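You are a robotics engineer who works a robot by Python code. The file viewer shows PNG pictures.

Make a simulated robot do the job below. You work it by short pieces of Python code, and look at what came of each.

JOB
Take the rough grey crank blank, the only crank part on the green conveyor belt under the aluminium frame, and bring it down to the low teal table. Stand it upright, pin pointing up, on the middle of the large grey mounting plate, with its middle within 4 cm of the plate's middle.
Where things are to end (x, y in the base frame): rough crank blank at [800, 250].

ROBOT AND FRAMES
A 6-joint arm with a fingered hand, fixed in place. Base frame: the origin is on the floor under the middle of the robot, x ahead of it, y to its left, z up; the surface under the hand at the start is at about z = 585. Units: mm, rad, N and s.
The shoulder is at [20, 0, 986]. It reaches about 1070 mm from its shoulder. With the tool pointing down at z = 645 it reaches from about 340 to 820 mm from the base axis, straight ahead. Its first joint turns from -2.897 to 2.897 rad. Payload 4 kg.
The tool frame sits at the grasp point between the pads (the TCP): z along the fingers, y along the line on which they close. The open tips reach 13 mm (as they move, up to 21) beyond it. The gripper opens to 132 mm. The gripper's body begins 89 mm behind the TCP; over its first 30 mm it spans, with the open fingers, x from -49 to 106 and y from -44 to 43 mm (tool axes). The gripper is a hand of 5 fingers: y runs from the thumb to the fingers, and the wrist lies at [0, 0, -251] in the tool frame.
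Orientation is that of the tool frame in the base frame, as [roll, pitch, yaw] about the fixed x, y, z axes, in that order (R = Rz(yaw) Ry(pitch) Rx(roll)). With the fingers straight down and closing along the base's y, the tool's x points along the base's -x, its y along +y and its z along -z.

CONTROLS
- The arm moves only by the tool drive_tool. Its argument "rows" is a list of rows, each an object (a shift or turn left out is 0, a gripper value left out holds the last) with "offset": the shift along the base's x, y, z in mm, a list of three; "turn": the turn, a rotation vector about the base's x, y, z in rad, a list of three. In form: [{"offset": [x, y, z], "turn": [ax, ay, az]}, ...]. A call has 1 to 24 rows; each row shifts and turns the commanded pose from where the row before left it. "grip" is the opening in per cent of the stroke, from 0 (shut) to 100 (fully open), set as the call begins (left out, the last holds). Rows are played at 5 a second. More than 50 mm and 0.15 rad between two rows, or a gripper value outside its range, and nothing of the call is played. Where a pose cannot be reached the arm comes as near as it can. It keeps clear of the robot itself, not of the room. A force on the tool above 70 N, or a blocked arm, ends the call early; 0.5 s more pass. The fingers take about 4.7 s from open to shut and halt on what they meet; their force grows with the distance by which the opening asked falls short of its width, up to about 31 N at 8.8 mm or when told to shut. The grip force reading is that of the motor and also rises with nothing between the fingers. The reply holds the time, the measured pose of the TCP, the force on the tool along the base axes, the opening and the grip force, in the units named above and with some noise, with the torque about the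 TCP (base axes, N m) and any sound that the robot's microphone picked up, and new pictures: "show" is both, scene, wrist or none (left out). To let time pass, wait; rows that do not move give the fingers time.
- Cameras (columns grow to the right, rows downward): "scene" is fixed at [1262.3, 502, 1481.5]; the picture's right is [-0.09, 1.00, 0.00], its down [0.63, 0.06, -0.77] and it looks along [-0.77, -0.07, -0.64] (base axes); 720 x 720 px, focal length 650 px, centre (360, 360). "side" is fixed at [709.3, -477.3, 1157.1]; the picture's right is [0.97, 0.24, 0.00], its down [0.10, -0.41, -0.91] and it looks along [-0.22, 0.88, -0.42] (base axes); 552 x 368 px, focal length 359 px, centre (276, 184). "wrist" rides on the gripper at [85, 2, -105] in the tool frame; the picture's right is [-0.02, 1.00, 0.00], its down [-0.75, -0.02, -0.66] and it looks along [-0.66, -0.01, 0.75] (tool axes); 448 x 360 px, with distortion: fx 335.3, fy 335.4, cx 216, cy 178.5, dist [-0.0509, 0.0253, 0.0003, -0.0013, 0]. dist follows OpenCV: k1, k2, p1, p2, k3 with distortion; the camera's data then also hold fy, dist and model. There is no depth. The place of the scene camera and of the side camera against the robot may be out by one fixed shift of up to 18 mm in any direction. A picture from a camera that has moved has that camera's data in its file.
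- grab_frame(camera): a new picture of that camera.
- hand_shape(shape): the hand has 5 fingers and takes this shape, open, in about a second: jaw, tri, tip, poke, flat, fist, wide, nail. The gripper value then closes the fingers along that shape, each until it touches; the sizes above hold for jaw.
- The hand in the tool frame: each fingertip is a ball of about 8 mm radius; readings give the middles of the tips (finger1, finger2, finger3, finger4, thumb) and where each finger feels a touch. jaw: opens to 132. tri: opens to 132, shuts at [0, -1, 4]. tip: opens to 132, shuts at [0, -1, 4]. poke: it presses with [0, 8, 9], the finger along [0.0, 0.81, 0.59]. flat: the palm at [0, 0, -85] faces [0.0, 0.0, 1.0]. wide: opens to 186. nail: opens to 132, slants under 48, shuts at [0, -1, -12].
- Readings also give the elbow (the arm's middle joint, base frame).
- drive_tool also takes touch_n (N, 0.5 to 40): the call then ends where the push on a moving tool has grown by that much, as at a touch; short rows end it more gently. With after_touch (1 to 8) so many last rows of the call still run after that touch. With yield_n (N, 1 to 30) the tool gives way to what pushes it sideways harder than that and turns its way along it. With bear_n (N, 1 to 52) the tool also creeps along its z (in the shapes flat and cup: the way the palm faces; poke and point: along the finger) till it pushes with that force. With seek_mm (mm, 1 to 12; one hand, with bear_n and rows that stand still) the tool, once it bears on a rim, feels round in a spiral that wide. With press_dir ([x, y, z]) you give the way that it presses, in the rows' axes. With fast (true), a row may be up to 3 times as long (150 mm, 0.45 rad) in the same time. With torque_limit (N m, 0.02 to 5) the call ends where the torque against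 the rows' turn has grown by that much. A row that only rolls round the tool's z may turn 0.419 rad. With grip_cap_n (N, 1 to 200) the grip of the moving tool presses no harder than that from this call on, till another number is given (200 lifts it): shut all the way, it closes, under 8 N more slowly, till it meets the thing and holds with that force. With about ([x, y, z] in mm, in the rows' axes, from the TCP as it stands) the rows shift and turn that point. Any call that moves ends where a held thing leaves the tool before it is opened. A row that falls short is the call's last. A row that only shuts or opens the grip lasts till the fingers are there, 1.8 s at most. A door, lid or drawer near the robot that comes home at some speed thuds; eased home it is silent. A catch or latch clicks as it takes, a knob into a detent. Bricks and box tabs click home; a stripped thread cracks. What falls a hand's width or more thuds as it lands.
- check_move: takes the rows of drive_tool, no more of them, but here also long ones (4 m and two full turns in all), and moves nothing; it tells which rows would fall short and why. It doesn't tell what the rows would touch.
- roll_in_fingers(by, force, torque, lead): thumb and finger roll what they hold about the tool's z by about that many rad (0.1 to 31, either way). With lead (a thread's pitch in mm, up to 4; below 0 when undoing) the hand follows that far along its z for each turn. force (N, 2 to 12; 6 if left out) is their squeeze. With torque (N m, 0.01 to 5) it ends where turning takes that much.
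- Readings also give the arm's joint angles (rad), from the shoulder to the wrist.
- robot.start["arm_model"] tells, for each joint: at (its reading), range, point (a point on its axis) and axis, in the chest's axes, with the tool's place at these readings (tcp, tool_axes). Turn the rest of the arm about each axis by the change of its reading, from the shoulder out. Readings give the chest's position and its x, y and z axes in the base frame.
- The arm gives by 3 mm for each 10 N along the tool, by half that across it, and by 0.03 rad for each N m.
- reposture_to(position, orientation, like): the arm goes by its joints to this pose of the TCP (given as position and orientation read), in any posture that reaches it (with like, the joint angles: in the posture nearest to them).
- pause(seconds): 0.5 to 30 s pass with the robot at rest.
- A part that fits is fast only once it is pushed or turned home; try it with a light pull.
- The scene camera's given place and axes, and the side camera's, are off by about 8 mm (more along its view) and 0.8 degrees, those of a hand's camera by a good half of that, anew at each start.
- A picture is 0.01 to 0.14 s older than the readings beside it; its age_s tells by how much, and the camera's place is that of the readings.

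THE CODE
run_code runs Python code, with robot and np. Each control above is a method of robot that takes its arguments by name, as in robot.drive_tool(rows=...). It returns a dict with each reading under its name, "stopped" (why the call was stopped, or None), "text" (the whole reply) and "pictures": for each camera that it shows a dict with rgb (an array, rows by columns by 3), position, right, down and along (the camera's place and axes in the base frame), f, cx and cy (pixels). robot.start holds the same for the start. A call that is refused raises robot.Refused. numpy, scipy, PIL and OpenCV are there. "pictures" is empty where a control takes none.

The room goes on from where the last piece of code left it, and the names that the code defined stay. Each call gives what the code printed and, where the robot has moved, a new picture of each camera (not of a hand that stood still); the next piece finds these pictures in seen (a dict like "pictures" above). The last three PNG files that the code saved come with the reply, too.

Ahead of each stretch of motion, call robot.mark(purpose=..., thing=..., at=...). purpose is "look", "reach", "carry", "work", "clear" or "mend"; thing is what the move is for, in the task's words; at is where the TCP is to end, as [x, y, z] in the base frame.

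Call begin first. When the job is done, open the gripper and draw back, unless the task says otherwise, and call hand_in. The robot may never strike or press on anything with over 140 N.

Request:
begin()

```text
The code runs in /workdir/runs/start0.
clock: 0.0
position: [101.2, 447.7, 1073.5]
orientation: [-3.141, 0.001, 3.14]
contact_force: [0.4, -0.2, 0.3]
wrist_torque: [0.0, 0.03, -0.01]
width: 131.9
finger_force: 0.0
shape: jaw
fingertips: [[35.1, 74.0, 4.7], [12.0, 73.8, 5.0], [-12.0, 74.1, 5.0], [-35.3, 74.2, 4.4], [0.0, -75.2, 3.3]]
joint angles: [-1.389, 0.157, 0.0, 1.817, 0.0, 1.168, -0.182]
elbow: [41.3, 109.3, 1430.1]
chest position: [-0.5, 0.2, 985.3]
chest axes: [[1.0, 0.0, 0.0], [0.0, 1.0, 0.0], [0.0, 0.0, 1.0]]
at 0 s; pictures: scene, wrist, side
```

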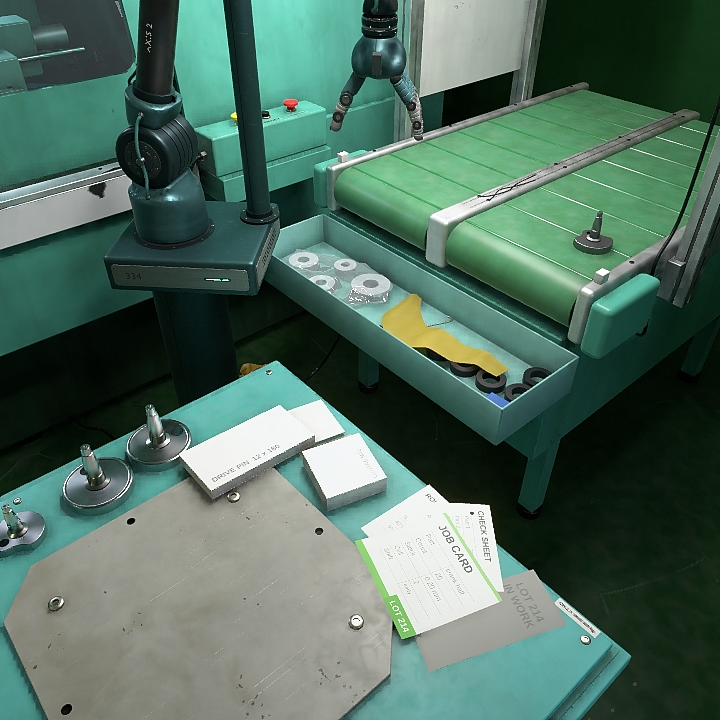

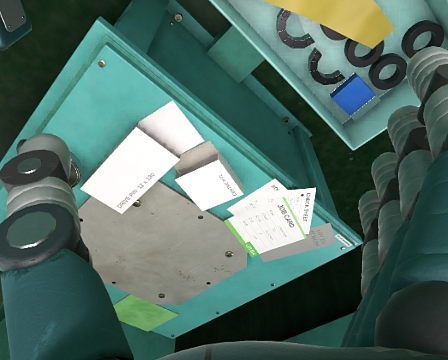

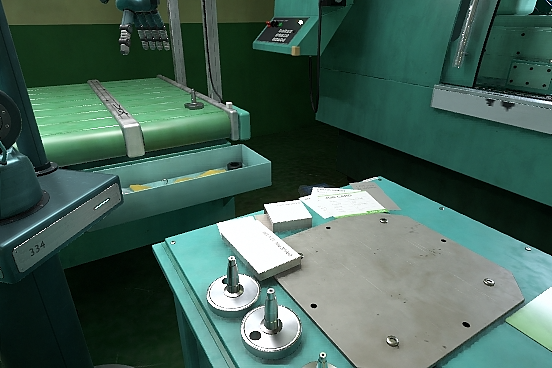

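```python
import numpy as np, cv2, json
from PIL import Image
S=robot.start
print({k:v for k,v in S.items() if k not in('pictures',)})
for k,p in S['pictures'].items():
    print(k,{a:b for a,b in p.items() if a!='rgb'})
P0=S['pictures']
def crop(p,box,s,name):
    im=Image.fromarray(p['rgb']).crop(box)
    im=im.resize((im.width*s,im.height*s),Image.BICUBIC); im.save(name)
crop(P0['scene'],(550,190,650,290),9,'a.png')
crop(P0['side'],(160,70,240,130),11,'b.png')
crop(P0['side'],(0,0,552,368),2,'c.png')
```

```text
{'stopped': None, 'text': 'clock: 0.0\nposition: [101.2, 447.7, 1073.5]\norientation: [-3.141, 0.001, 3.14]\ncontact_force: [0.4, -0.2, 0.3]\nwrist_torque: [0.0, 0.03, -0.01]\nwidth: 131.9\nfinger_force: 0.0\nshape: jaw\nfingertips: [[35.1, 74.0, 4.7], [12.0, 73.8, 5.0], [-12.0, 74.1, 5.0], [-35.3, 74.2, 4.4], [0.0, -75.2, 3.3]]\njoint angles: [-1.389, 0.157, 0.0, 1.817, 0.0, 1.168, -0.182]\nelbow: [41.3, 109.3, 1430.1]\nchest position: [-0.5, 0.2, 985.3]\nchest axes: [[1.0, 0.0, 0.0], [0.0, 1.0, 0.0], [0.0, 0.0, 1.0]]', 'clock': 0.0, 'position': [101.2, 447.7, 1073.5], 'orientation': [-3.141, 0.001, 3.14], 'contact_force': [0.4, -0.2, 0.3], 'wrist_torque': [0.0, 0.03, -0.01], 'width': 131.9, 'finger_force': 0.0, 'shape': 'jaw', 'fingertips': [[35.1, 74.0, 4.7], [12.0, 73.8, 5.0], [-12.0, 74.1, 5.0], [-35.3, 74.2, 4.4], [0.0, -75.2, 3.3]], 'joint angles': [-1.389, 0.157, 0.0, 1.817, 0.0, 1.168, -0.182], 'elbow': [41.3, 109.3, 1430.1], 'chest position': [-0.5, 0.2, 985.3], 'chest axes': [[1.0, 0.0, 0.0], [0.0, 1.0, 0.0], [0.0, 0.0, 1.0]], 'arm_model': {'at': [-1.38998, 0.1576, 0.0, 1.81602, -0.00017, 1.16797, -0.18082], 'range': [[-2.86234, 2.86234], [-1.46608, 2.05949], [0.0, 0.0], [0.03491, 2.56563], [-1.46608, 1.46608], [-2.00713, 2.00713], [-3.00197, 3.00197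]], 'point': [[20.0, 0.0, -176.1], [20.0, 0.0, 0.0], [23.9, 21.1, 134.7], [40.0, 109.4, 442.8], [88.1, 372.2, 372.8], [102.0, 448.3, 339.8], [102.0, 448.3, 269.8]], 'axis': [[0.0, 0.0, -1.0], [-0.9837, 0.1799, 0.0], [0.0, 0.0, 0.0], [-0.9837, 0.1799, 0.0], [-0.0705, -0.3857, -0.9199], [-0.9837, 0.1798, 0.0], [0.0, -0.0001, -1.0]], 'slides': [False, False, False, False, False, False, False], 'tcp': [102.0, 448.2, 88.5], 'tool_axes': [[-1.0, -0.0001, 0.0], [-0.0001, 1.0, -0.0001], [0.0, -0.0001, -1.0]]}}
scene {'position': array([1262.3,  502. , 1481.5]), 'right': array([-0.0897,  0.996 ,  0.    ]), 'down': array([ 0.6333,  0.057 , -0.7718]), 'along': array([-0.7687, -0.0692, -0.6358]), 'f': 649.8, 'cx': 360.0, 'cy': 360.0, 'age_s': 0.061}
wrist {'position': array([  14.2,  450.3, 1180.7]), 'right': array([0.0206, 0.9998, 0.    ]), 'down': array([ 0.7531, -0.0155,  0.6577]), 'along': array([ 0.6576, -0.0135, -0.7532]), 'f': 335.3, 'cx': 216.0, 'cy': 178.5, 'fy': 335.4, 'dist': array([-0.0509,  0.0253,  0.0003, -0.0013,  0.    ]), 'model': 'radial', 'age_s': 0.026}
side {'position': array([ 709.3, -477.3, 1157.1]), 'right': array([0.9696, 0.2447, 0.    ]), 'down': array([ 0.1022, -0.405 , -0.9086]), 'along': array([-0.2223,  0.8809, -0.4177]), 'f': 359.4, 'cx': 276.0, 'cy': 184.0, 'age_s': 0.074}
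at 0 s; pictures: a.png, b.png, c.png
```

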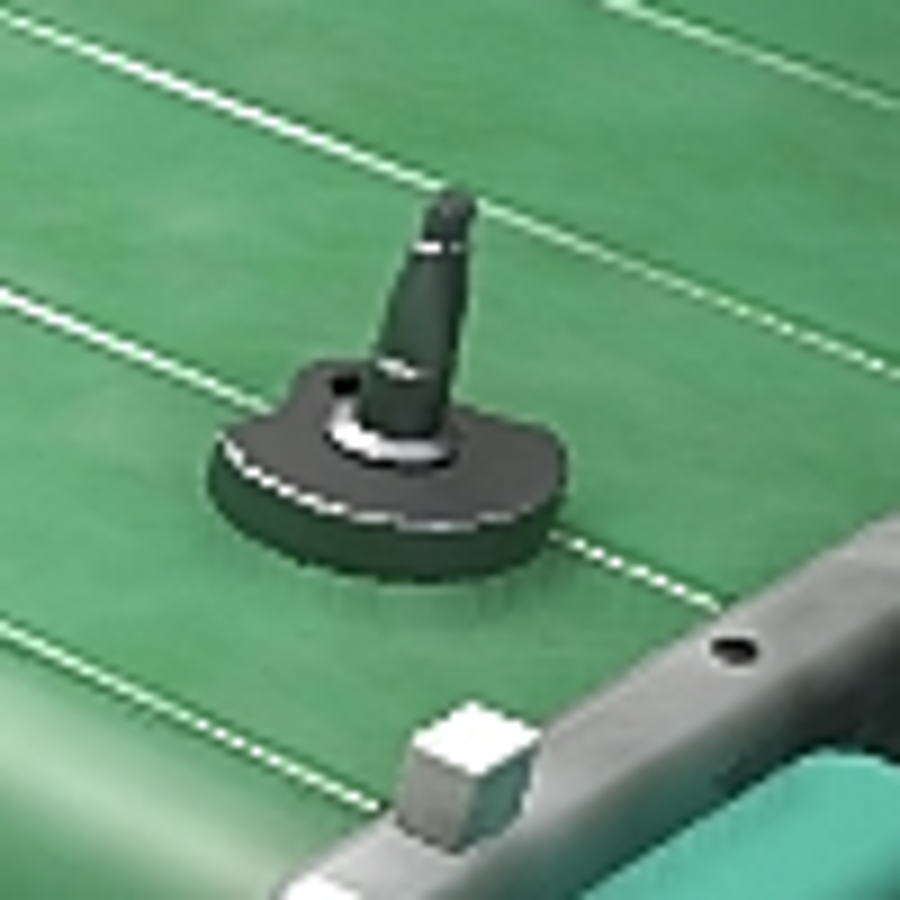

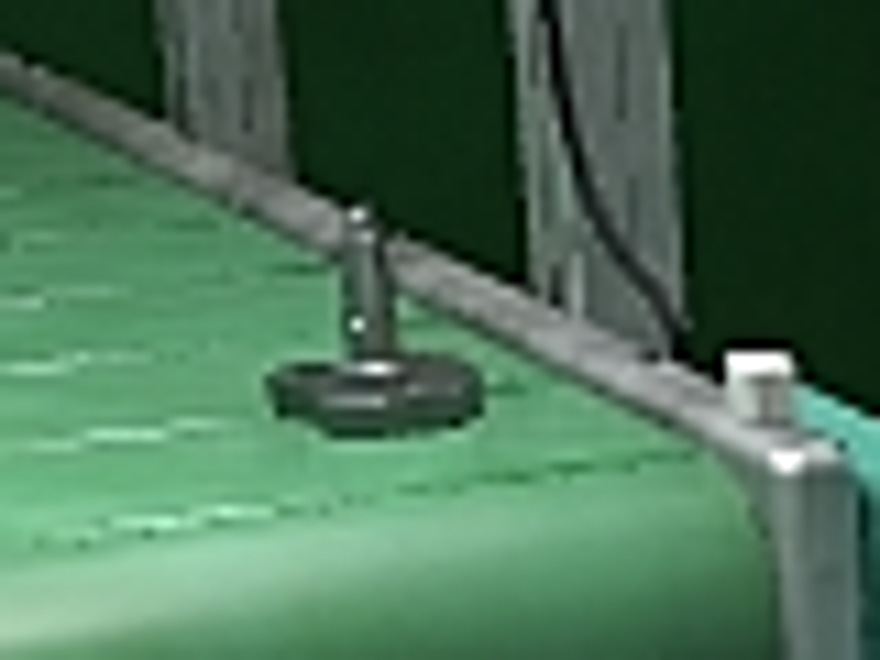

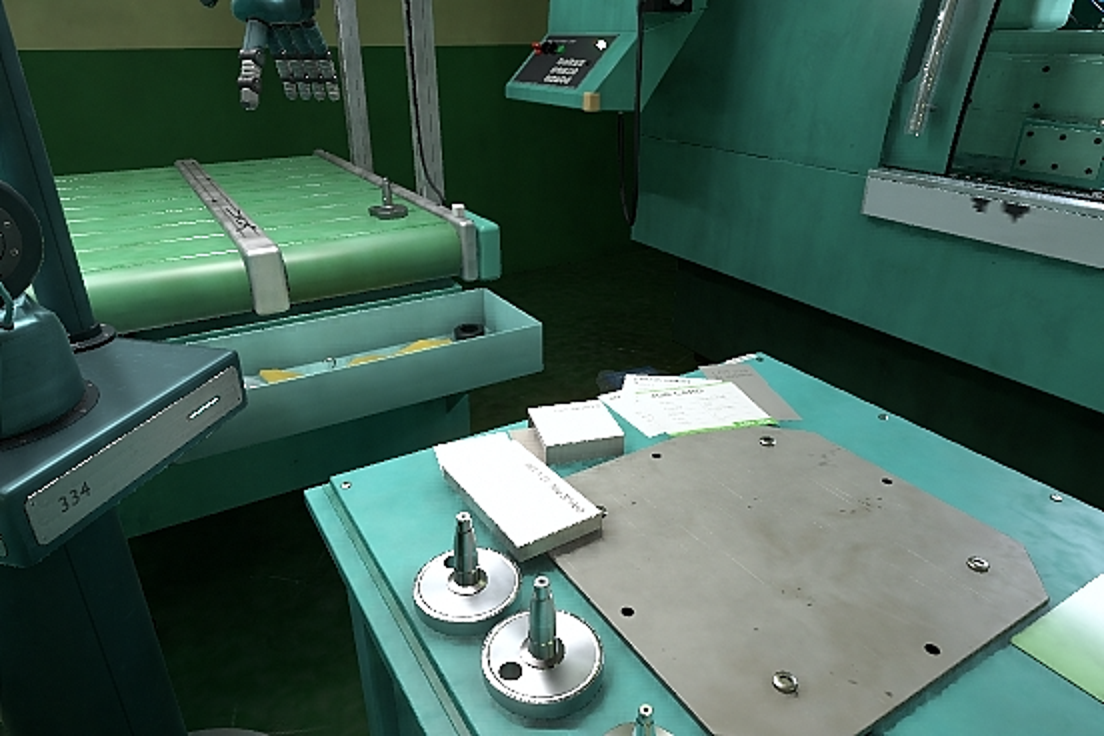

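```python
def ray(p,u,v):
    if 'dist' in p:
        K=np.array([[p['f'],0,p['cx']],[0,p['fy'],p['cy']],[0,0,1]])
        x,y=cv2.undistortPoints(np.array([[[u,v]]],float),K,np.array(p['dist']))[0,0]
    else:
        x=(u-p['cx'])/p['f'];y=(v-p['cy'])/p['f']
    d=np.array(p['along'])+x*np.array(p['right'])+y*np.array(p['down'])
    return np.array(p['position'],float),d/np.linalg.norm(d)
def tri(*obs):
    A=np.zeros((3,3));b=np.zeros(3);R=[]
    for p,u,v in obs:
        o,d=ray(p,u,v);M=np.eye(3)-np.outer(d,d);A+=M;b+=M@o;R.append((o,M))
    X=np.linalg.solve(A,b)
    return X.round(1),[round(float(np.linalg.norm(M@(X-o))),1) for o,M in R]
def onz(p,u,v,z):
    o,d=ray(p,u,v);return (o+d*(z-o[2])/d[2]).round(1)
def proj(p,X):
    d=np.array(X,float)-p['position'];x=d@p['right']/(d@p['along']);y=d@p['down']/(d@p['along'])
    if 'dist' in p:
        k1,k2,p1,p2,k3=p['dist'];r=x*x+y*y;s=1+k1*r+k2*r*r
        x,y=x*s+2*p1*x*y+p2*(r+2*x*x),y*s+p1*(r+2*y*y)+2*p2*x*y
    return np.array([p['cx']+p['f']*x,p['cy']+p.get('fy',p['f'])*y]).round(1)
sc,sd,wr=P0['scene'],P0['side'],P0['wrist']
print('tip',tri((sc,550+452/9,190+203/9),(sd,160+360/11,70+212/11)))
print('pin base',tri((sc,550+398/9,190+425/9),(sd,160+372/11,70+372/11)))
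print('cube top',tri((sc,550+475/9,190+738/9),(sd,160+758/11,70+360/11)))
print('bolt1',tri((sc,356,621),(sd,383.5,220.5),(wr,229,254)))
print('bolt2',tri((sc,56,603),(sd,392.5,341)))
print('hole',tri((sc,319,531),(sd,328,227.5)))
print('hole',tri((sc,131,521),(sd,313.5,305.5)))
print('hole',tri((sc,66,709),(sd,466,324.5)))
print('tablescrew',tri((sc,269,372),(sd,173,242.5),(wr,102,63)))
crop(sc,(0,360,720,720),2,'a.png')
crop(wr,(0,0,448,360),3,'b.png')
crop(sc,(360,0,720,360),3,'c.png')
```

```text
tip (array([ 26. , 874.1, 889.9]), [9.7, 9.7])
pin base (array([ 23.4, 875.9, 831.8]), [8.5, 8.5])
cube top (array([185.1, 858.4, 847.8]), [9.2, 9.2])
bolt1 (array([790.4, 464.4, 622.1]), [11.1, 7.9, 9.1])
bolt2 (array([803.3,  28.6, 626.9]), [6.0, 6.0])
hole (array([646.1, 384.3, 627.6]), [7.7, 7.7])
hole (array([652.5,  82. , 624.6]), [7.6, 7.6])
hole (array([941. , 105.5, 625.5]), [5.5, 5.5])
tablescrew (array([247.6, 234.1, 605.2]), [15.3, 9.9, 10.7])
at 0 s; pictures: a.png, b.png, c.png
```

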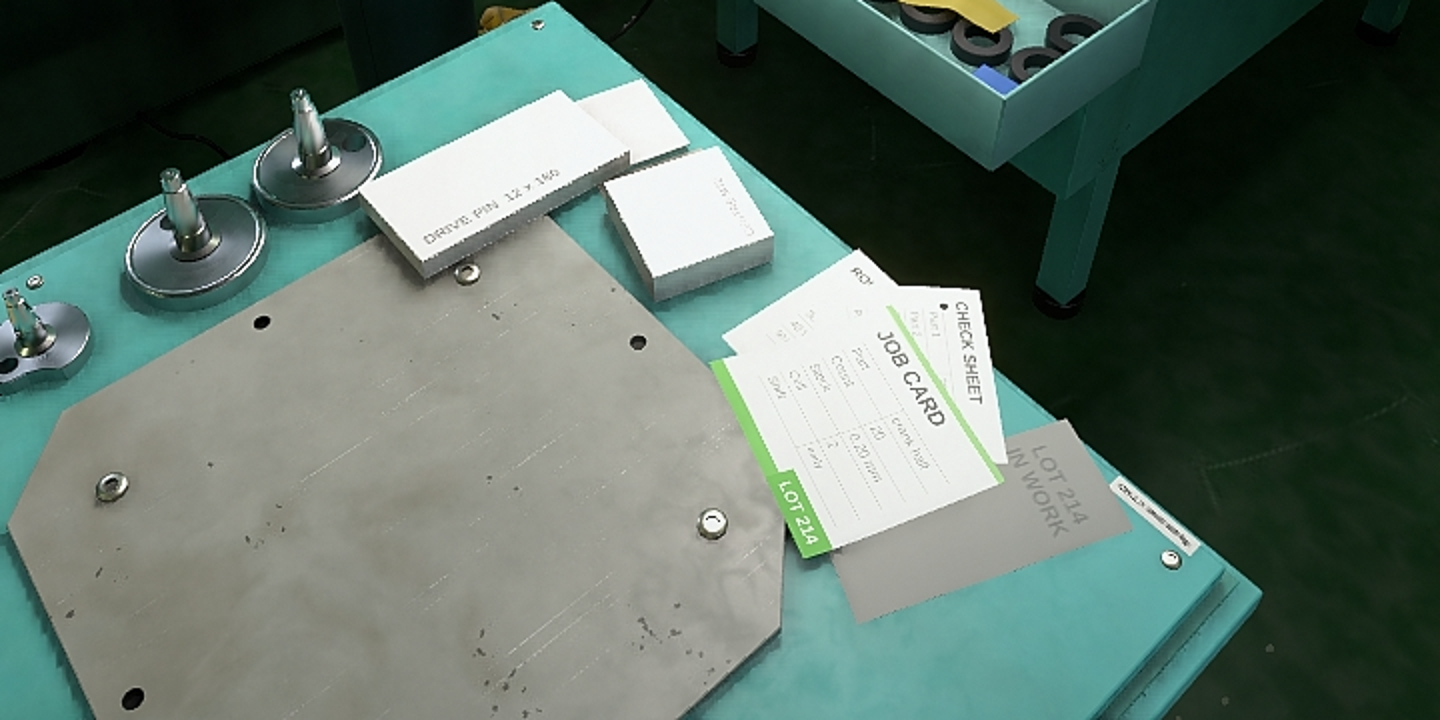

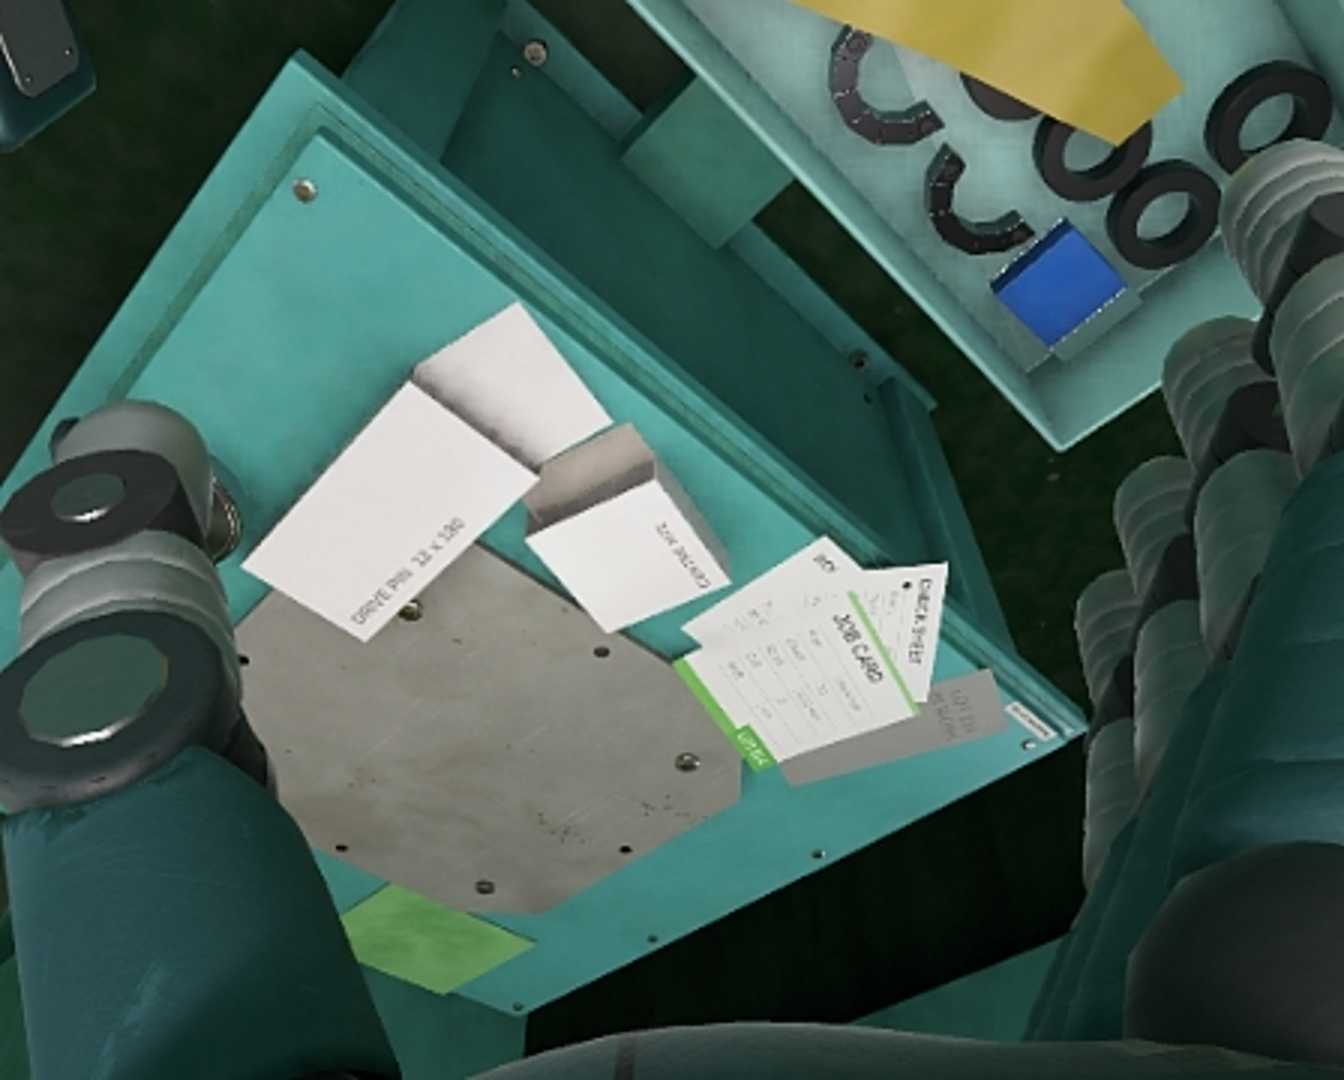

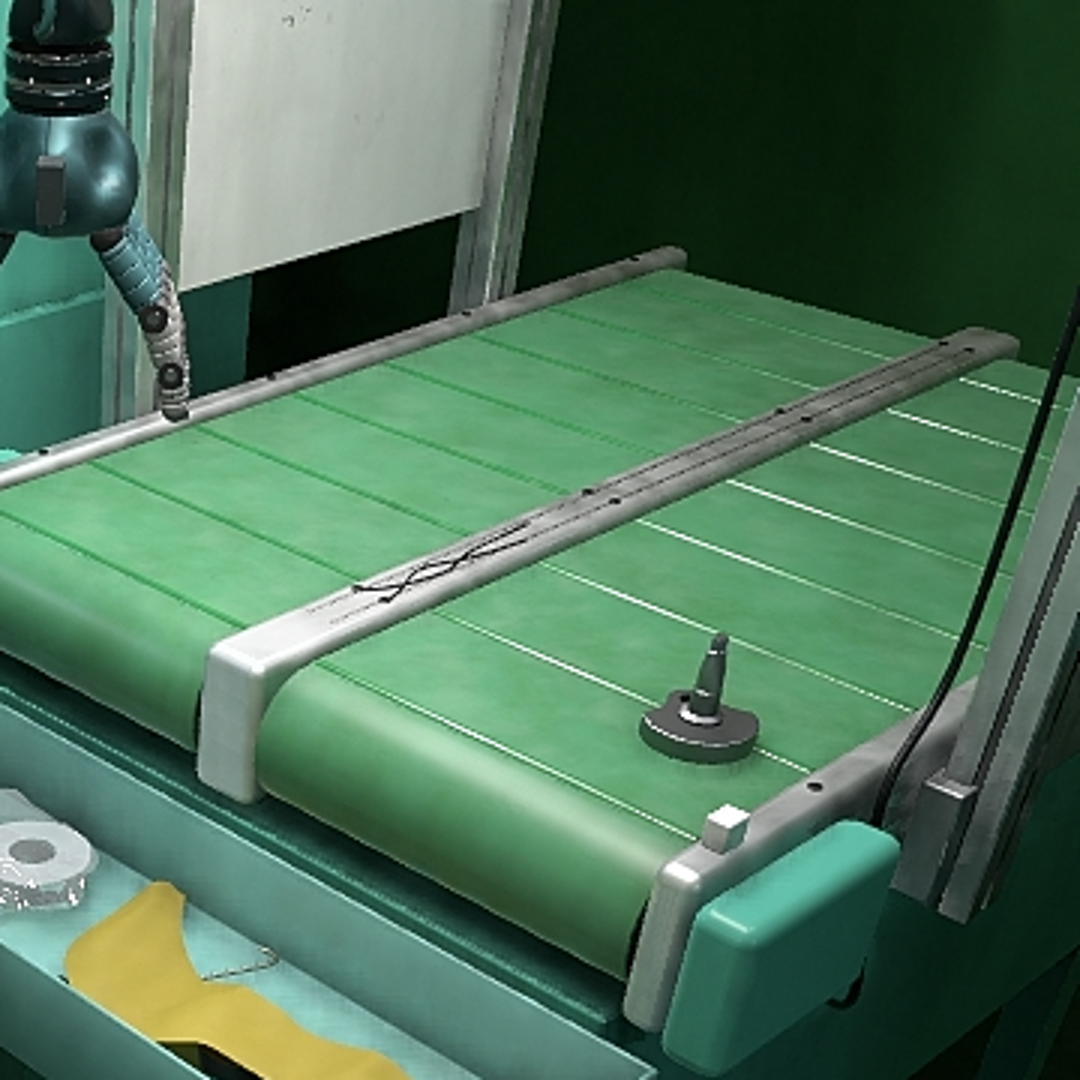

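```python
from scipy.spatial.transform import Rotation as Rot
def Rof(r): return Rot.from_euler('xyz',r['orientation']).as_matrix()
R0=Rof(S);p0=np.array(S['position'])
tips=[p0+R0@np.array(t) for t in S['fingertips']]
for t in tips: print(t.round(1),proj(sc,t),proj(sd,t),proj(wr,t))
print('pole',tri((sc,260,213),(sd,46,166)))
def avg(cam,n=6):
    ps=[robot.grab_frame(camera=cam)['pictures'][cam] for i in range(n)]
    p=dict(ps[-1]);p['rgb']=np.mean([q['rgb'] for q in ps],0).round().astype(np.uint8)
    for k in('position','right','down','along'):p[k]=np.mean([q[k] for q in ps],0)
    return p
sc,sd,wr=avg('scene'),avg('side'),avg('wrist')
print(wr['position'],wr['along'])
crop(sc,(320,70,440,160),9,'a.png')
crop(sd,(105,0,185,65),13,'b.png')
crop(sc,(550,190,650,290),9,'c.png')
```

```text
[  66.2  521.8 1068.7] [429.9 119. ] [147.5  51.7] [418.4  79.1]
[  89.3  521.5 1068.4] [429.7 123.7] [154.4  52. ] [396.5 132.9]
[ 113.3  521.8 1068.5] [429.7 128.5] [161.8  52.2] [379.6 177.9]
[ 136.6  521.8 1069.1] [429.7 133. ] [169.   52.1] [366.  214.4]
[ 101.1  372.5 1070.2] [346.1 122.3] [126.9  56.1] [ 37.7 164.4]
pole (array([-20.3, 166.2, 830. ]), [6.3, 6.3])
[  14.2  450.3 1180.7] [ 0.6576 -0.0135 -0.7532]
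at 0 s; pictures: a.png, b.png, c.png
```

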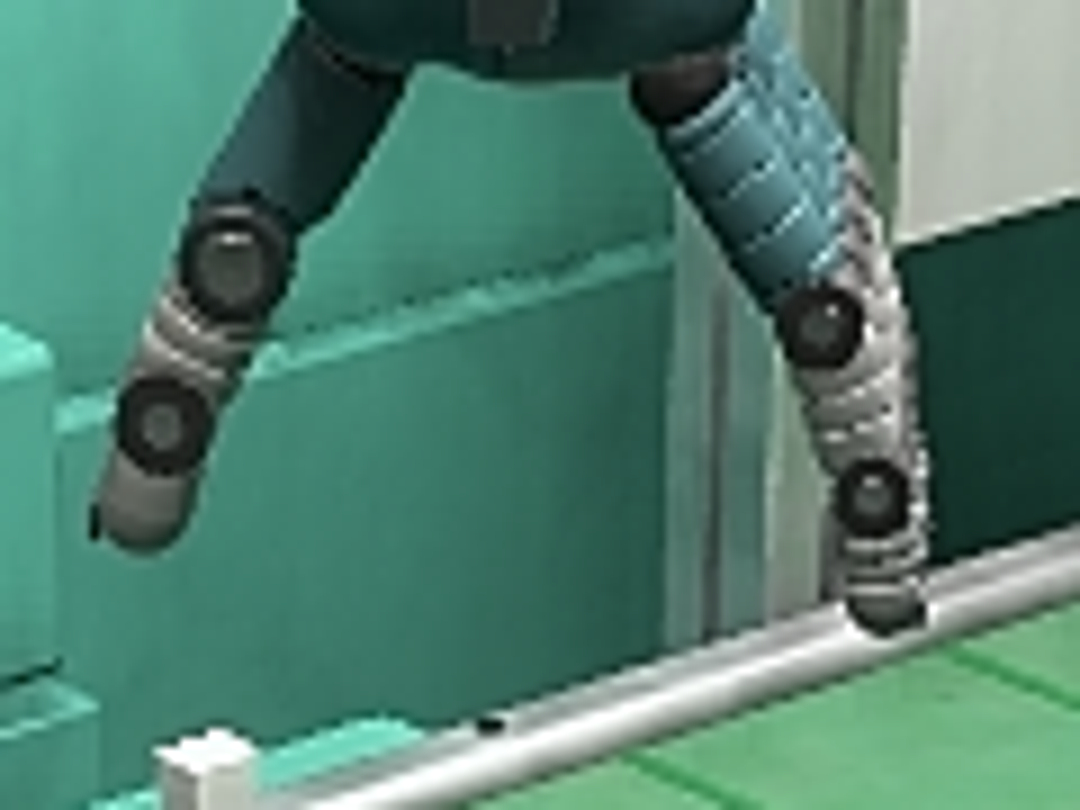

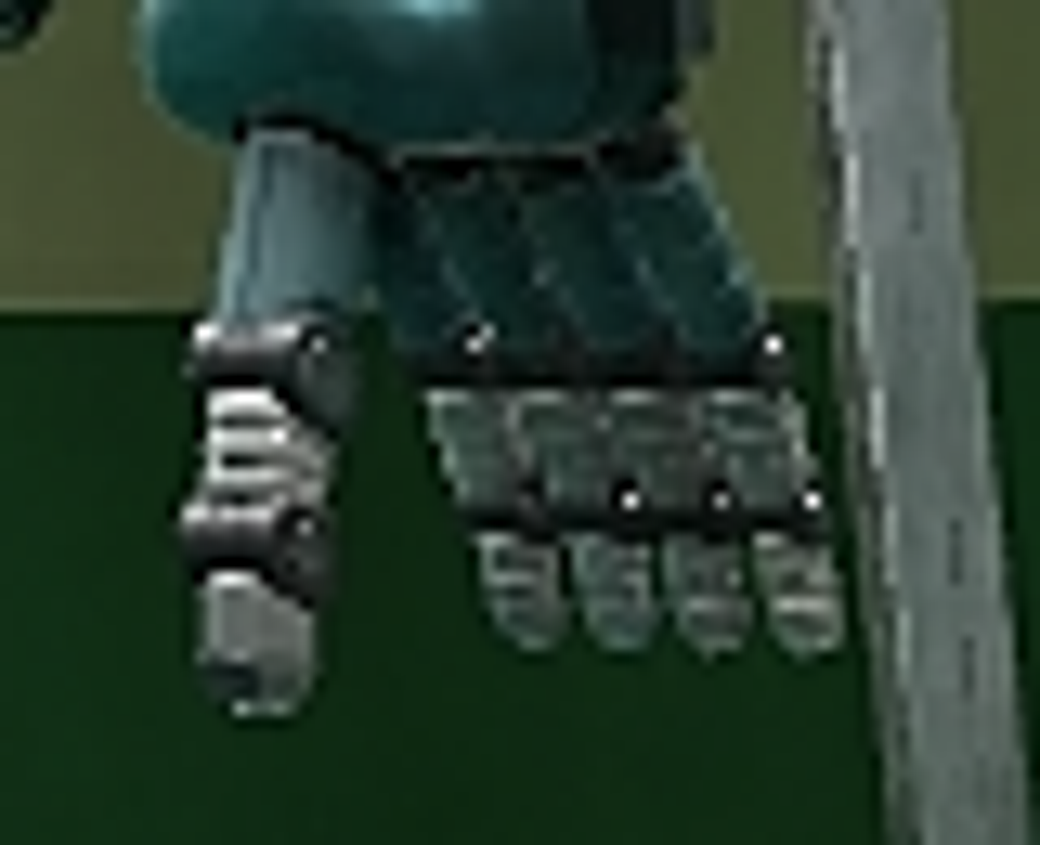

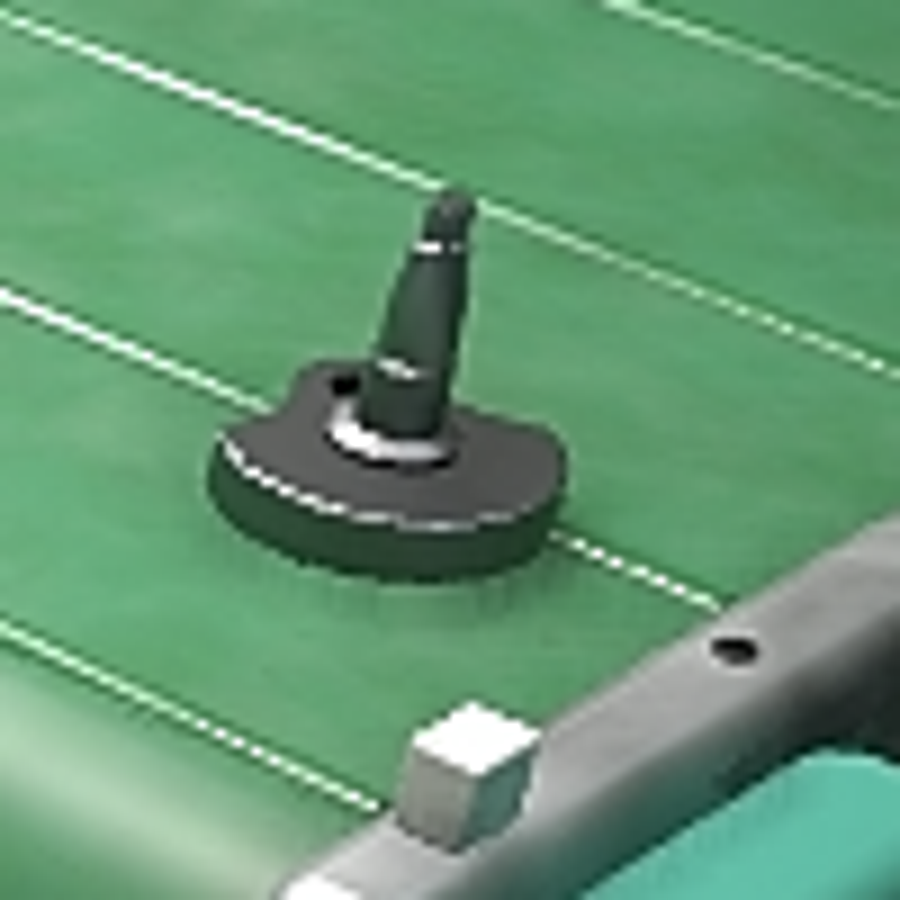

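```python
from scipy.optimize import least_squares
def adj(p,dp,dr):
    q=dict(p);R=Rot.from_rotvec(dr).as_matrix()
    q['position']=np.array(p['position'])+dp
    for k in('right','down','along'):q[k]=R@np.array(p[k])
    return q
# views: name -> (picture, kind, tool rotation)
V={'sc':(sc,'sc',None),'sd':(sd,'sd',None),'w0':(wr,'w',R0)}
OBS={
'tip':{'sc':(550+452/9,190+203/9),'sd':(160+360/11,70+212/11)},
'pinbase':{'sc':(550+396/9,190+428/9),'sd':(160+372/11,70+372/11)},
'cube':{'sc':(550+475/9,190+738/9),'sd':(160+758/11,70+360/11)},
'bolt1':{'sc':(356,621.5),'sd':(383.7,220.3),'w0':(687/3,762/3)},
'bolt2':{'sc':(56,603),'sd':(392.5,340.7)},
'bolt3':{'sc':(234,496.5),'w0':(410/3,609/3)},
'bolt4':{'sd':(489,282),'w0':(485/3,887/3)},
'h1':{'sc':(319.3,531.3),'sd':(328.2,227.7),'w0':(601/3,652/3)},
'h2':{'sc':(131,521.2),'sd':(313.7,305.7),'w0':(243/3,660/3)},
'h3':{'sc':(66.5,709),'sd':(466.2,324.6),'w0':(342/3,848/3)},
'h4':{'sd':(443.7,240.7),'w0':(626/3,850/3)},
'ts1':{'sc':(269,372.2),'sd':(173,242.5),'w0':(305/3,190/3)},
'ts2':{'sc':(585.5,639.7),'sd':(377.5,178.5),'w0':(1029/3,745/3)},
'ts3':{'sd':(442,208.5),'w0':(819/3,854/3)},
'ts4':{'sd':(528.2,248.7),'w0':(653/3,939/3)},
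'tray':{'sc':(502,408),'sd':(271,161.3),'w0':(1061/3,450/3)},
'box':{'sc':(212,490.7),'sd':(301,257.5),'w0':(364/3,641/3)},
}
KNOWN=[('sc',tips[4],(336.1,126.7)),('sc',tips[3],(418.4,136.4)),('sd',tips[4],(125,51.2)),('sd',tips[0],(145.8,47.3)),('sd',tips[3],(167,47.7))]
def cams(x):
    o={}
    for n,(p,k,R) in V.items():
        if k=='sc':o[n]=adj(p,x[0:3]+x[18:21],x[3:6])
        elif k=='sd':o[n]=adj(p,x[6:9]+x[18:21],x[9:12])
        else:o[n]=adj(p,R@x[12:15],R@x[15:18])
    return o
def BA(extra=None):
    names=list(OBS)
    X0=[tri(*[(V[v][0],*uv) for v,uv in OBS[n].items()])[0] for n in names]
    def pr(p,X):
        d=np.array(X,float)-p['position'];z=d@p['along'];x=d@p['right']/z;y=d@p['down']/z
        if 'dist' in p:
            k1,k2,p1,p2,k3=p['dist'];r=x*x+y*y;s=1+k1*r+k2*r*r
            x,y=x*s+2*p1*x*y+p2*(r+2*x*x),y*s+p1*(r+2*y*y)+2*p2*x*y
        return np.array([p['cx']+p['f']*x,p['cy']+p.get('fy',p['f'])*y])
    sig=np.array([6]*3+[.009]*3+[6]*3+[.009]*3+[3]*3+[.005]*3+[8]*3)
    def res(x):
        C=cams(x);r=[x[:21]/sig];D={n:x[21+3*i:24+3*i] for i,n in enumerate(names)}
        for n in names:
            for v,uv in OBS[n].items():r.append((pr(C[v],D[n])-uv)/(0.7 if v in('sc','sd','w0') else 1.2))
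        for v,X,uv in KNOWN:r.append((pr(C[v],X)-uv)/(1.0 if v in('sc','sd') else 3))
        if extra:r.append(extra(D))
        return np.concatenate(r)
    s=least_squares(res,np.concatenate([np.zeros(21)]+X0),x_scale='jac')
    D={n:s.x[21+3*i:24+3*i] for i,n in enumerate(names)}
    cov=np.linalg.inv(s.jac.T@s.jac);sdv=np.sqrt(np.diag(cov))
    print('cost',s.cost,'cam',s.x[:21].round(3))
    for i,n in enumerate(names):print(n,D[n].round(1),sdv[21+3*i:24+3*i].round(1))
    return s.x,D,cams(s.x)
np.set_printoptions(suppress=True,linewidth=150)
xb,D,C=BA()
print('plate mid',np.mean([D[k] for k in('h1','h2','h3','h4')],0))
zt=D['pinbase'][2]-2
for uv in[(215,440),(300,505),(430,527),(540,500),(567,460),(520,418),(330,360),(295,385)]:
    q=onz(C['sc'],550+uv[0]/9,190+uv[1]/9,zt);print(q,np.linalg.norm(q[:2]-D['pinbase'][:2]).round(1))
print('post',tri((C['sc'],700,210),(C['sd'],214,78)))
def Rtool(az,tilt,inward=True):
    r=np.array([np.cos(az),np.sin(az),0]);z=np.sin(tilt)*r+np.array([0,0,-np.cos(tilt)])
    x=-(np.cos(tilt)*r+np.array([0,0,np.sin(tilt)]))
    if not inward:x=-x
    return np.column_stack([x,np.cross(z,x),z])
for inward in(True,False):
  for t in(15,20,25):
    R=Rtool(np.pi/2,np.radians(t),inward)
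    g=D['pinbase']+[0,0,28]
    rows=[{'offset':(g-p0).tolist(),'turn':Rot.from_matrix(R@R0.T).as_rotvec().tolist()},{'offset':[0,0,40]}]
    print(inward,t,robot.check_move(rows=rows)['text'])
```

```text
cost 10.821526054608539 cam [ 1.582  3.138  3.569  0.003  0.004 -0.007 -2.212  0.008 -4.308 -0.007 -0.001 -0.003 -0.581 -1.217 -0.661  0.002 -0.001 -0.001 -1.121  5.592 -1.313]
tip [ 10.9 901.  879.7] [4.9 4.  3.2]
pinbase [  8.  902.5 820.7] [5.  4.2 3.5]
cube [172.5 883.5 836.7] [4.3 3.8 3.3]
bolt1 [788.7 469.2 617.9] [4.4 3.3 4.1]
bolt2 [796.6  35.6 617.5] [4.7 4.1 4.4]
bolt3 [583.7 246.1 616. ] [3.8 3.1 3.9]
bolt4 [1010.5  252.3  617.3] [5.6 4.4 5. ]
h1 [639.1 397.1 614.1] [3.8 3.  3.8]
h2 [645.2  91.2 613.7] [4.  3.5 4. ]
h3 [935.5 112.  614.7] [5.1 4.2 4.6]
h4 [942.1 407.1 614.2] [5.2 4.2 4.8]
ts1 [245.1 239.9 603.2] [2.9 2.6 3.4]
ts2 [781.6 790.8 607. ] [4.5 4.  4.5]
ts3 [970.6 611.1 604.8] [5.5 4.6 5.1]
ts4 [1150.4  432.1  606.7] [6.3 4.9 5.5]
tray [391.3 699.6 674.9] [3.1 2.9 3.2]
box [594.  213.4 639.4] [3.7 3.1 3.6]
plate mid [790.48312463 251.8440201  614.15590068]
[ 12.7 860.7 818.7] 42.0
[ 42.  874.9 818.7] 43.7
[ 49.7 902.6 818.7] 41.7
[ 34.8 930.3 818.7] 38.6
[ 15.1 940.6 818.7] 38.8
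[ -4.5 934.  818.7] 33.9
[-29.6 894.8 818.7] 38.4
[-16.2 884.2 818.7] 30.3
post (array([  26.4, 1087.4,  899.1]), [2.1, 2.1])
True 15 would fall short: row 1, 2 (row 1: the arm would meet the robot's body; short by 514.0 mm and 1.588 rad; no clear posture reaches the last pose from here; it does with the tool turned by [0.524, 0.0, 0.0] rad about the base axes)
fingertips at the last pose, as now bent (base frame): [[-65.0, 870.0, 875.0], [-65.0, 893.0, 881.0], [-65.0, 916.0, 887.0], [-65.0, 938.0, 893.0], [85.0, 904.0, 886.0]]
True 20 would fall short: row 1, 2 (row 1: the arm would meet the robot's body; short by 513.0 mm and 1.588 rad; no clear posture reaches the last pose from here; it does with the tool turned by [0.367, 0.349, 0.122] rad about the base axes)
fingertips at the last pose, as now bent (base frame): [[-65.0, 872.0, 873.0], [-65.0, 893.0, 880.0], [-65.0, 916.0, 889.0], [-65.0, 938.0, 896.0], [85.0, 904.0, 886.0]]
True 25 would fall short: row 1, 2 (row 1: the arm would meet the robot's body; short by 513.0 mm and 1.606 rad; another posture of the arm reaches the last pose)
fingertips at the last pose, as now bent (base frame): [[-65.0, 873.0, 870.0], [-65.0, 894.0, 880.0], [-65.0, 916.0, 890.0], [-65.0, 937.0, 899.0], [85.0, 904.0, 886.0]]
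False 15 would fall short: row 1, 2 (row 1: the arm would meet the robot's body; short by 514.0 mm and 1.588 rad; no clear posture reaches the last pose from here; it does with the tool turned by [0.524, 0.0, 0.0] rad about the base axes)
fingertips at the last pose, as now bent (base frame): [[83.0, 938.0, 893.0], [83.0, 916.0, 888.0], [83.0, 893.0, 881.0], [83.0, 871.0, 875.0], [-67.0, 904.0, 886.0]]
False 20 would fall short: row 1, 2 (row 1: the arm would meet the robot's body; short by 514.0 mm and 1.588 rad; no clear posture reaches the last pose from here; it does with the tool turned by [0.367, 0.349, 0.122] rad about the base axes)
fingertips at the last pose, as now bent (base frame): [[83.0, 938.0, 897.0], [83.0, 916.0, 889.0], [83.0, 894.0, 880.0], [83.0, 872.0, 873.0], [-67.0, 904.0, 886.0]]
False 25 would fall short: row 1, 2 (row 1: the arm would meet the robot's body; short by 514.0 mm and 1.606 rad; another posture of the arm reaches the last pose)
fingertips at the last pose, as now bent (base frame): [[83.0, 937.0, 900.0], [83.0, 916.0, 890.0], [83.0, 894.0, 880.0], [83.0, 874.0, 870.0], [-67.0, 904.0, 886.0]]
at 0 s; pictures: scene, wrist, side
```

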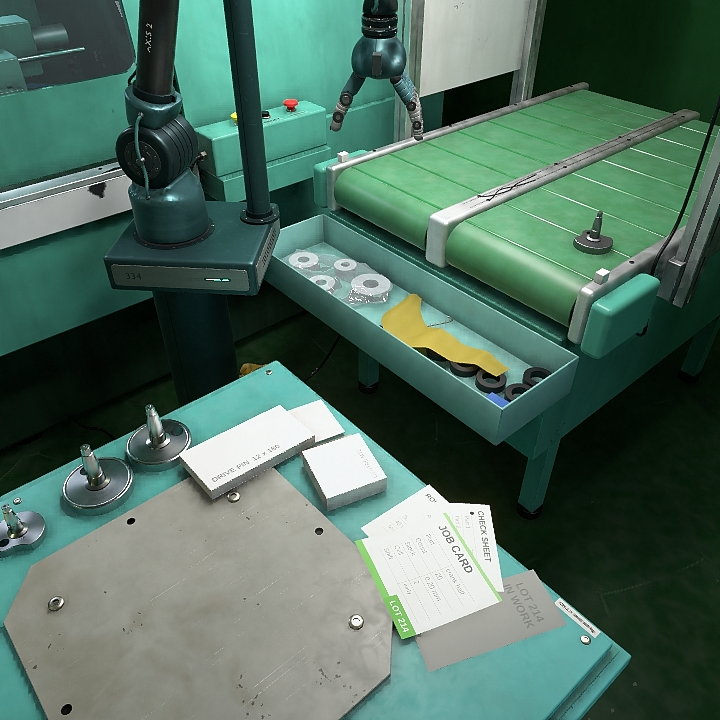

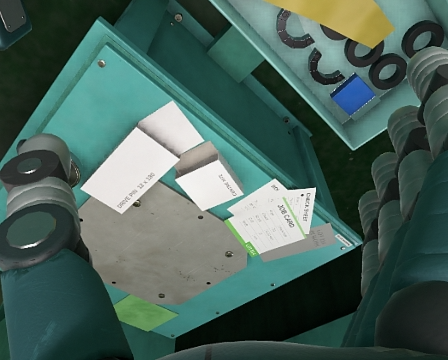

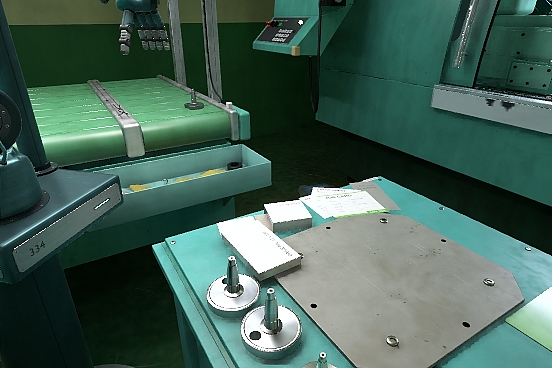

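```python
AM=S['arm_model'];CH=np.array([0,0,985.5])
def fk(q,full=False):
    T=np.eye(4);pts=[]
    for i in range(7):
        a=np.array(AM['axis'][i]);pt=np.array(AM['point'][i])
        pts.append(T[:3,:3]@pt+T[:3,3]+CH)
        R=Rot.from_rotvec(a*(q[i]-AM['at'][i])).as_matrix();M=np.eye(4);M[:3,:3]=R;M[:3,3]=pt-R@pt;T=T@M
    p=T[:3,:3]@np.array(AM['tcp'])+T[:3,3]+CH;R=T[:3,:3]@np.array(AM['tool_axes']).T
    return (p,R,pts) if full else (p,R)
idx=[0,1,3,4,5,6];lo=np.array(AM['range'])[idx,0];hi=np.array(AM['range'])[idx,1]
def ik(p,R,q0):
    def f(x):
        q=np.zeros(7);q[idx]=x;a,B=fk(q);return np.r_[a-p,300*Rot.from_matrix(B@R.T).as_rotvec()]
    s=least_squares(f,np.clip(np.array(q0)[idx],lo+1e-4,hi-1e-4),bounds=(lo,hi));q=np.zeros(7);q[idx]=s.x
    return q,np.linalg.norm(s.fun)
q0=np.array(S['joint angles'])
print('pole',tri((C['sc'],260,213),(C['sd'],46,166)))
for r,z in[(500,1070),(700,1000),(900,900),(900,850)]:
  for azd in(80,82,84,86,88,90,92):
    a0=np.radians(76);a=np.radians(azd);t=np.radians(30)
    Ra,Rb=Rtool(a0,t),Rtool(a,t)
    pa=np.array([20+r*np.cos(a0),r*np.sin(a0),z]);pb=np.array([20+r*np.cos(a),r*np.sin(a),z])
    rows=[{'offset':(pa-p0).tolist(),'turn':Rot.from_matrix(Ra@R0.T).as_rotvec().tolist()},{'offset':(pb-pa).tolist(),'turn':[0,0,a-a0]}]
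    print(r,z,azd,robot.check_move(rows=rows)['text'].split('\n')[0])
```

```text
pole (array([-38.5, 182.9, 820.6]), [1.4, 1.4])
500 1070 80 every row is in reach
500 1070 82 every row is in reach
500 1070 84 every row is in reach
500 1070 86 every row is in reach
500 1070 88 every row is in reach
500 1070 90 every row is in reach
500 1070 92 every row is in reach
700 1000 80 would fall short: row 1, 2 (row 1: the arm would meet the robot's body; short by 255.0 mm and 1.396 rad; another posture of the arm reaches the last pose)
700 1000 82 would fall short: row 1, 2 (row 1: the arm would meet the robot's body; short by 255.0 mm and 1.396 rad; another posture of the arm reaches the last pose)
700 1000 84 would fall short: row 1, 2 (row 1: the arm would meet the robot's body; short by 255.0 mm and 1.396 rad; another posture of the arm reaches the last pose)
700 1000 86 would fall short: row 1, 2 (row 1: the arm would meet the robot's body; short by 255.0 mm and 1.396 rad; another posture of the arm reaches the last pose)
700 1000 88 would fall short: row 1, 2 (row 1: the arm would meet the robot's body; short by 255.0 mm and 1.396 rad; another posture of the arm reaches the last pose)
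700 1000 90 would fall short: row 1, 2 (row 1: the arm would meet the robot's body; short by 255.0 mm and 1.396 rad; another posture of the arm reaches the last pose)
700 1000 92 would fall short: row 1, 2 (row 1: the arm would meet the robot's body; short by 255.0 mm and 1.396 rad; no clear posture reaches the last pose from here; it does with the tool turned by [-0.262, -0.017, 0.0] rad about the base axes)
900 900 80 would fall short: row 1, 2 (row 1: the arm would meet the robot's body; short by 478.0 mm and 1.414 rad; another posture of the arm reaches the last pose)
900 900 82 would fall short: row 1, 2 (row 1: the arm would meet the robot's body; short by 478.0 mm and 1.414 rad; another posture of the arm reaches the last pose)
900 900 84 would fall short: row 1, 2 (row 1: the arm would meet the robot's body; short by 478.0 mm and 1.414 rad; another posture of the arm reaches the last pose)
900 900 86 would fall short: row 1, 2 (row 1: the arm would meet the robot's body; short by 478.0 mm and 1.414 rad; another posture of the arm reaches the last pose)
900 900 88 would fall short: row 1, 2 (row 1: the arm would meet the robot's body; short by 478.0 mm and 1.414 rad; another posture of the arm reaches the last pose)
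900 900 90 would fall short: row 1, 2 (row 1: the arm would meet the robot's body; short by 478.0 mm and 1.414 rad; another posture of the arm reaches the last pose)
900 900 92 would fall short: row 1, 2 (row 1: the arm would meet the robot's body; short by 478.0 mm and 1.414 rad; another posture of the arm reaches the last pose)
900 850 80 would fall short: row 1, 2 (row 1: the arm would meet the robot's body; short by 498.0 mm and 1.414 rad; another posture of the arm reaches the last pose)
900 850 82 would fall short: row 1, 2 (row 1: the arm would meet the robot's body; short by 498.0 mm and 1.414 rad; another posture of the arm reaches the last pose)
900 850 84 would fall short: row 1, 2 (row 1: the arm would meet the robot's body; short by 498.0 mm and 1.414 rad; another posture of the arm reaches the last pose)
900 850 86 would fall short: row 1, 2 (row 1: the arm would meet the robot's body; short by 498.0 mm and 1.414 rad; another posture of the arm reaches the last pose)
900 850 88 would fall short: row 1, 2 (row 1: the arm would meet the robot's body; short by 498.0 mm and 1.414 rad; another posture of the arm reaches the last pose)
900 850 90 would fall short: row 1, 2 (row 1: the arm would meet the robot's body; short by 498.0 mm and 1.414 rad; another posture of the arm reaches the last pose)
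900 850 92 would fall short: row 1, 2 (row 1: the arm would meet the robot's body; short by 498.0 mm and 1.414 rad; another posture of the arm reaches the last pose)
at 0 s; pictures: scene, wrist, side
```

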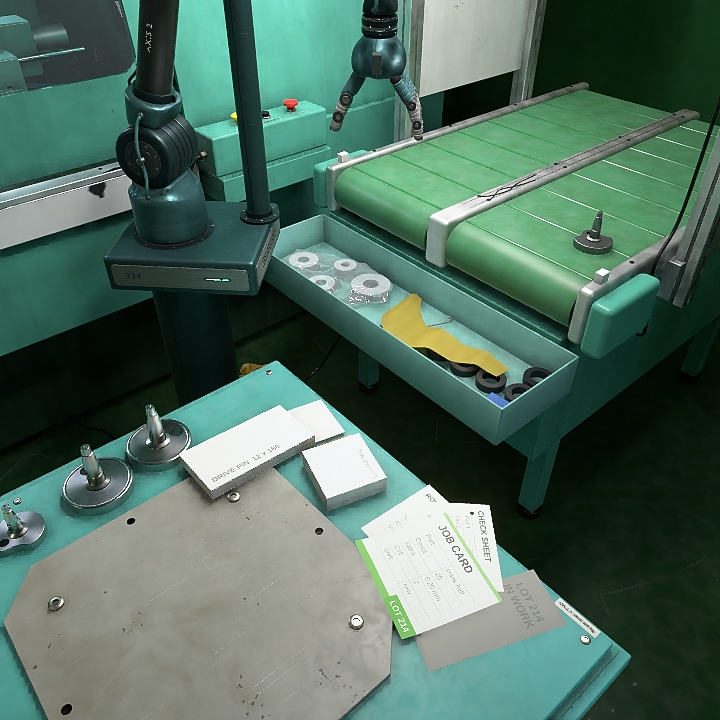

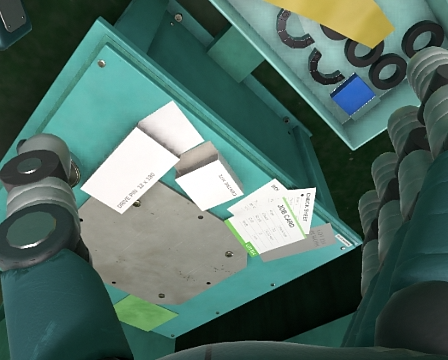

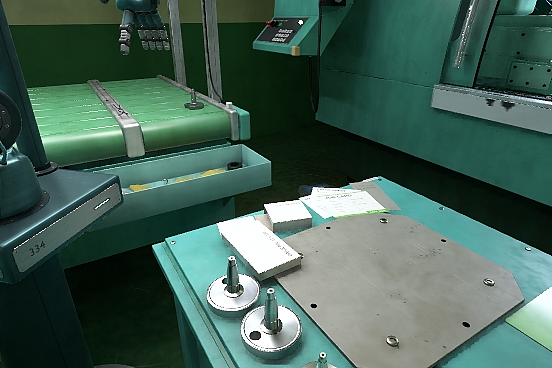

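```python
def rows_of(poses,p=p0,R=R0):
    rows=[]
    for pp,RR in poses:
        rows.append({'offset':(np.array(pp)-p).tolist(),'turn':Rot.from_matrix(RR@R.T).as_rotvec().tolist()});p,R=np.array(pp),RR
    return rows
def chk(poses,p=p0,R=R0): return robot.check_move(rows=rows_of(poses,p,R))['text'].split('\n')[0]
def pol(r,azd,z,t):
    a=np.radians(azd);return np.array([20+r*np.cos(a),r*np.sin(a),z]),Rtool(a,np.radians(t))
for a0 in(76,74,72,70,66,60):
    print(a0,chk([pol(455,a0,1073,5),pol(900,a0,900,30)]))
for t in(25,35,45):
 for a in(80,82,84,86,88,90,91,92,94):
    print(t,a,chk([pol(455,62,1073,5),pol(900,62,900,30),pol(902,a,850,t)])[:110])
```

```text
76 would fall short: row 2 (row 2: the arm would meet the robot's body; short by 453.0 mm and 0.419 rad; another posture of the arm reaches the last pose)
74 would fall short: row 2 (row 2: the arm would meet the robot's body; short by 456.0 mm and 0.401 rad; another posture of the arm reaches the last pose)
72 would fall short: row 2 (row 2: the arm would meet the robot's body; short by 456.0 mm and 0.419 rad; another posture of the arm reaches the last pose)
70 would fall short: row 2 (row 2: the arm would meet the robot's body; short by 452.0 mm and 0.401 rad; another posture of the arm reaches the last pose)
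66 would fall short: row 2 (row 2: the arm would meet the robot's body; short by 436.0 mm and 0.401 rad; another posture of the arm reaches the last pose)
60 every row is in reach
25 80 every row is in reach
25 82 every row is in reach
25 84 every row is in reach
25 86 every row is in reach
25 88 every row is in reach
25 90 every row is in reach
25 91 every row is in reach
25 92 every row is in reach
25 94 would fall short: row 3 (row 3: the arm would meet the robot's body; short by 5.0 mm and 0.0 rad; no clear pos
35 80 every row is in reach
35 82 every row is in reach
35 84 every row is in reach
35 86 every row is in reach
35 88 every row is in reach
35 90 every row is in reach
35 91 every row is in reach
35 92 every row is in reach
35 94 would fall short: row 3 (row 3: the arm would meet the robot's body; short by 5.0 mm and 0.0 rad; no clear pos
45 80 every row is in reach
45 82 every row is in reach
45 84 every row is in reach
45 86 every row is in reach
45 88 every row is in reach
45 90 every row is in reach
45 91 every row is in reach
45 92 every row is in reach
45 94 would fall short: row 3 (row 3: the arm would meet the robot's body; short by 5.0 mm and 0.0 rad; no clear pos
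at 0 s; pictures: scene, wrist, side
```

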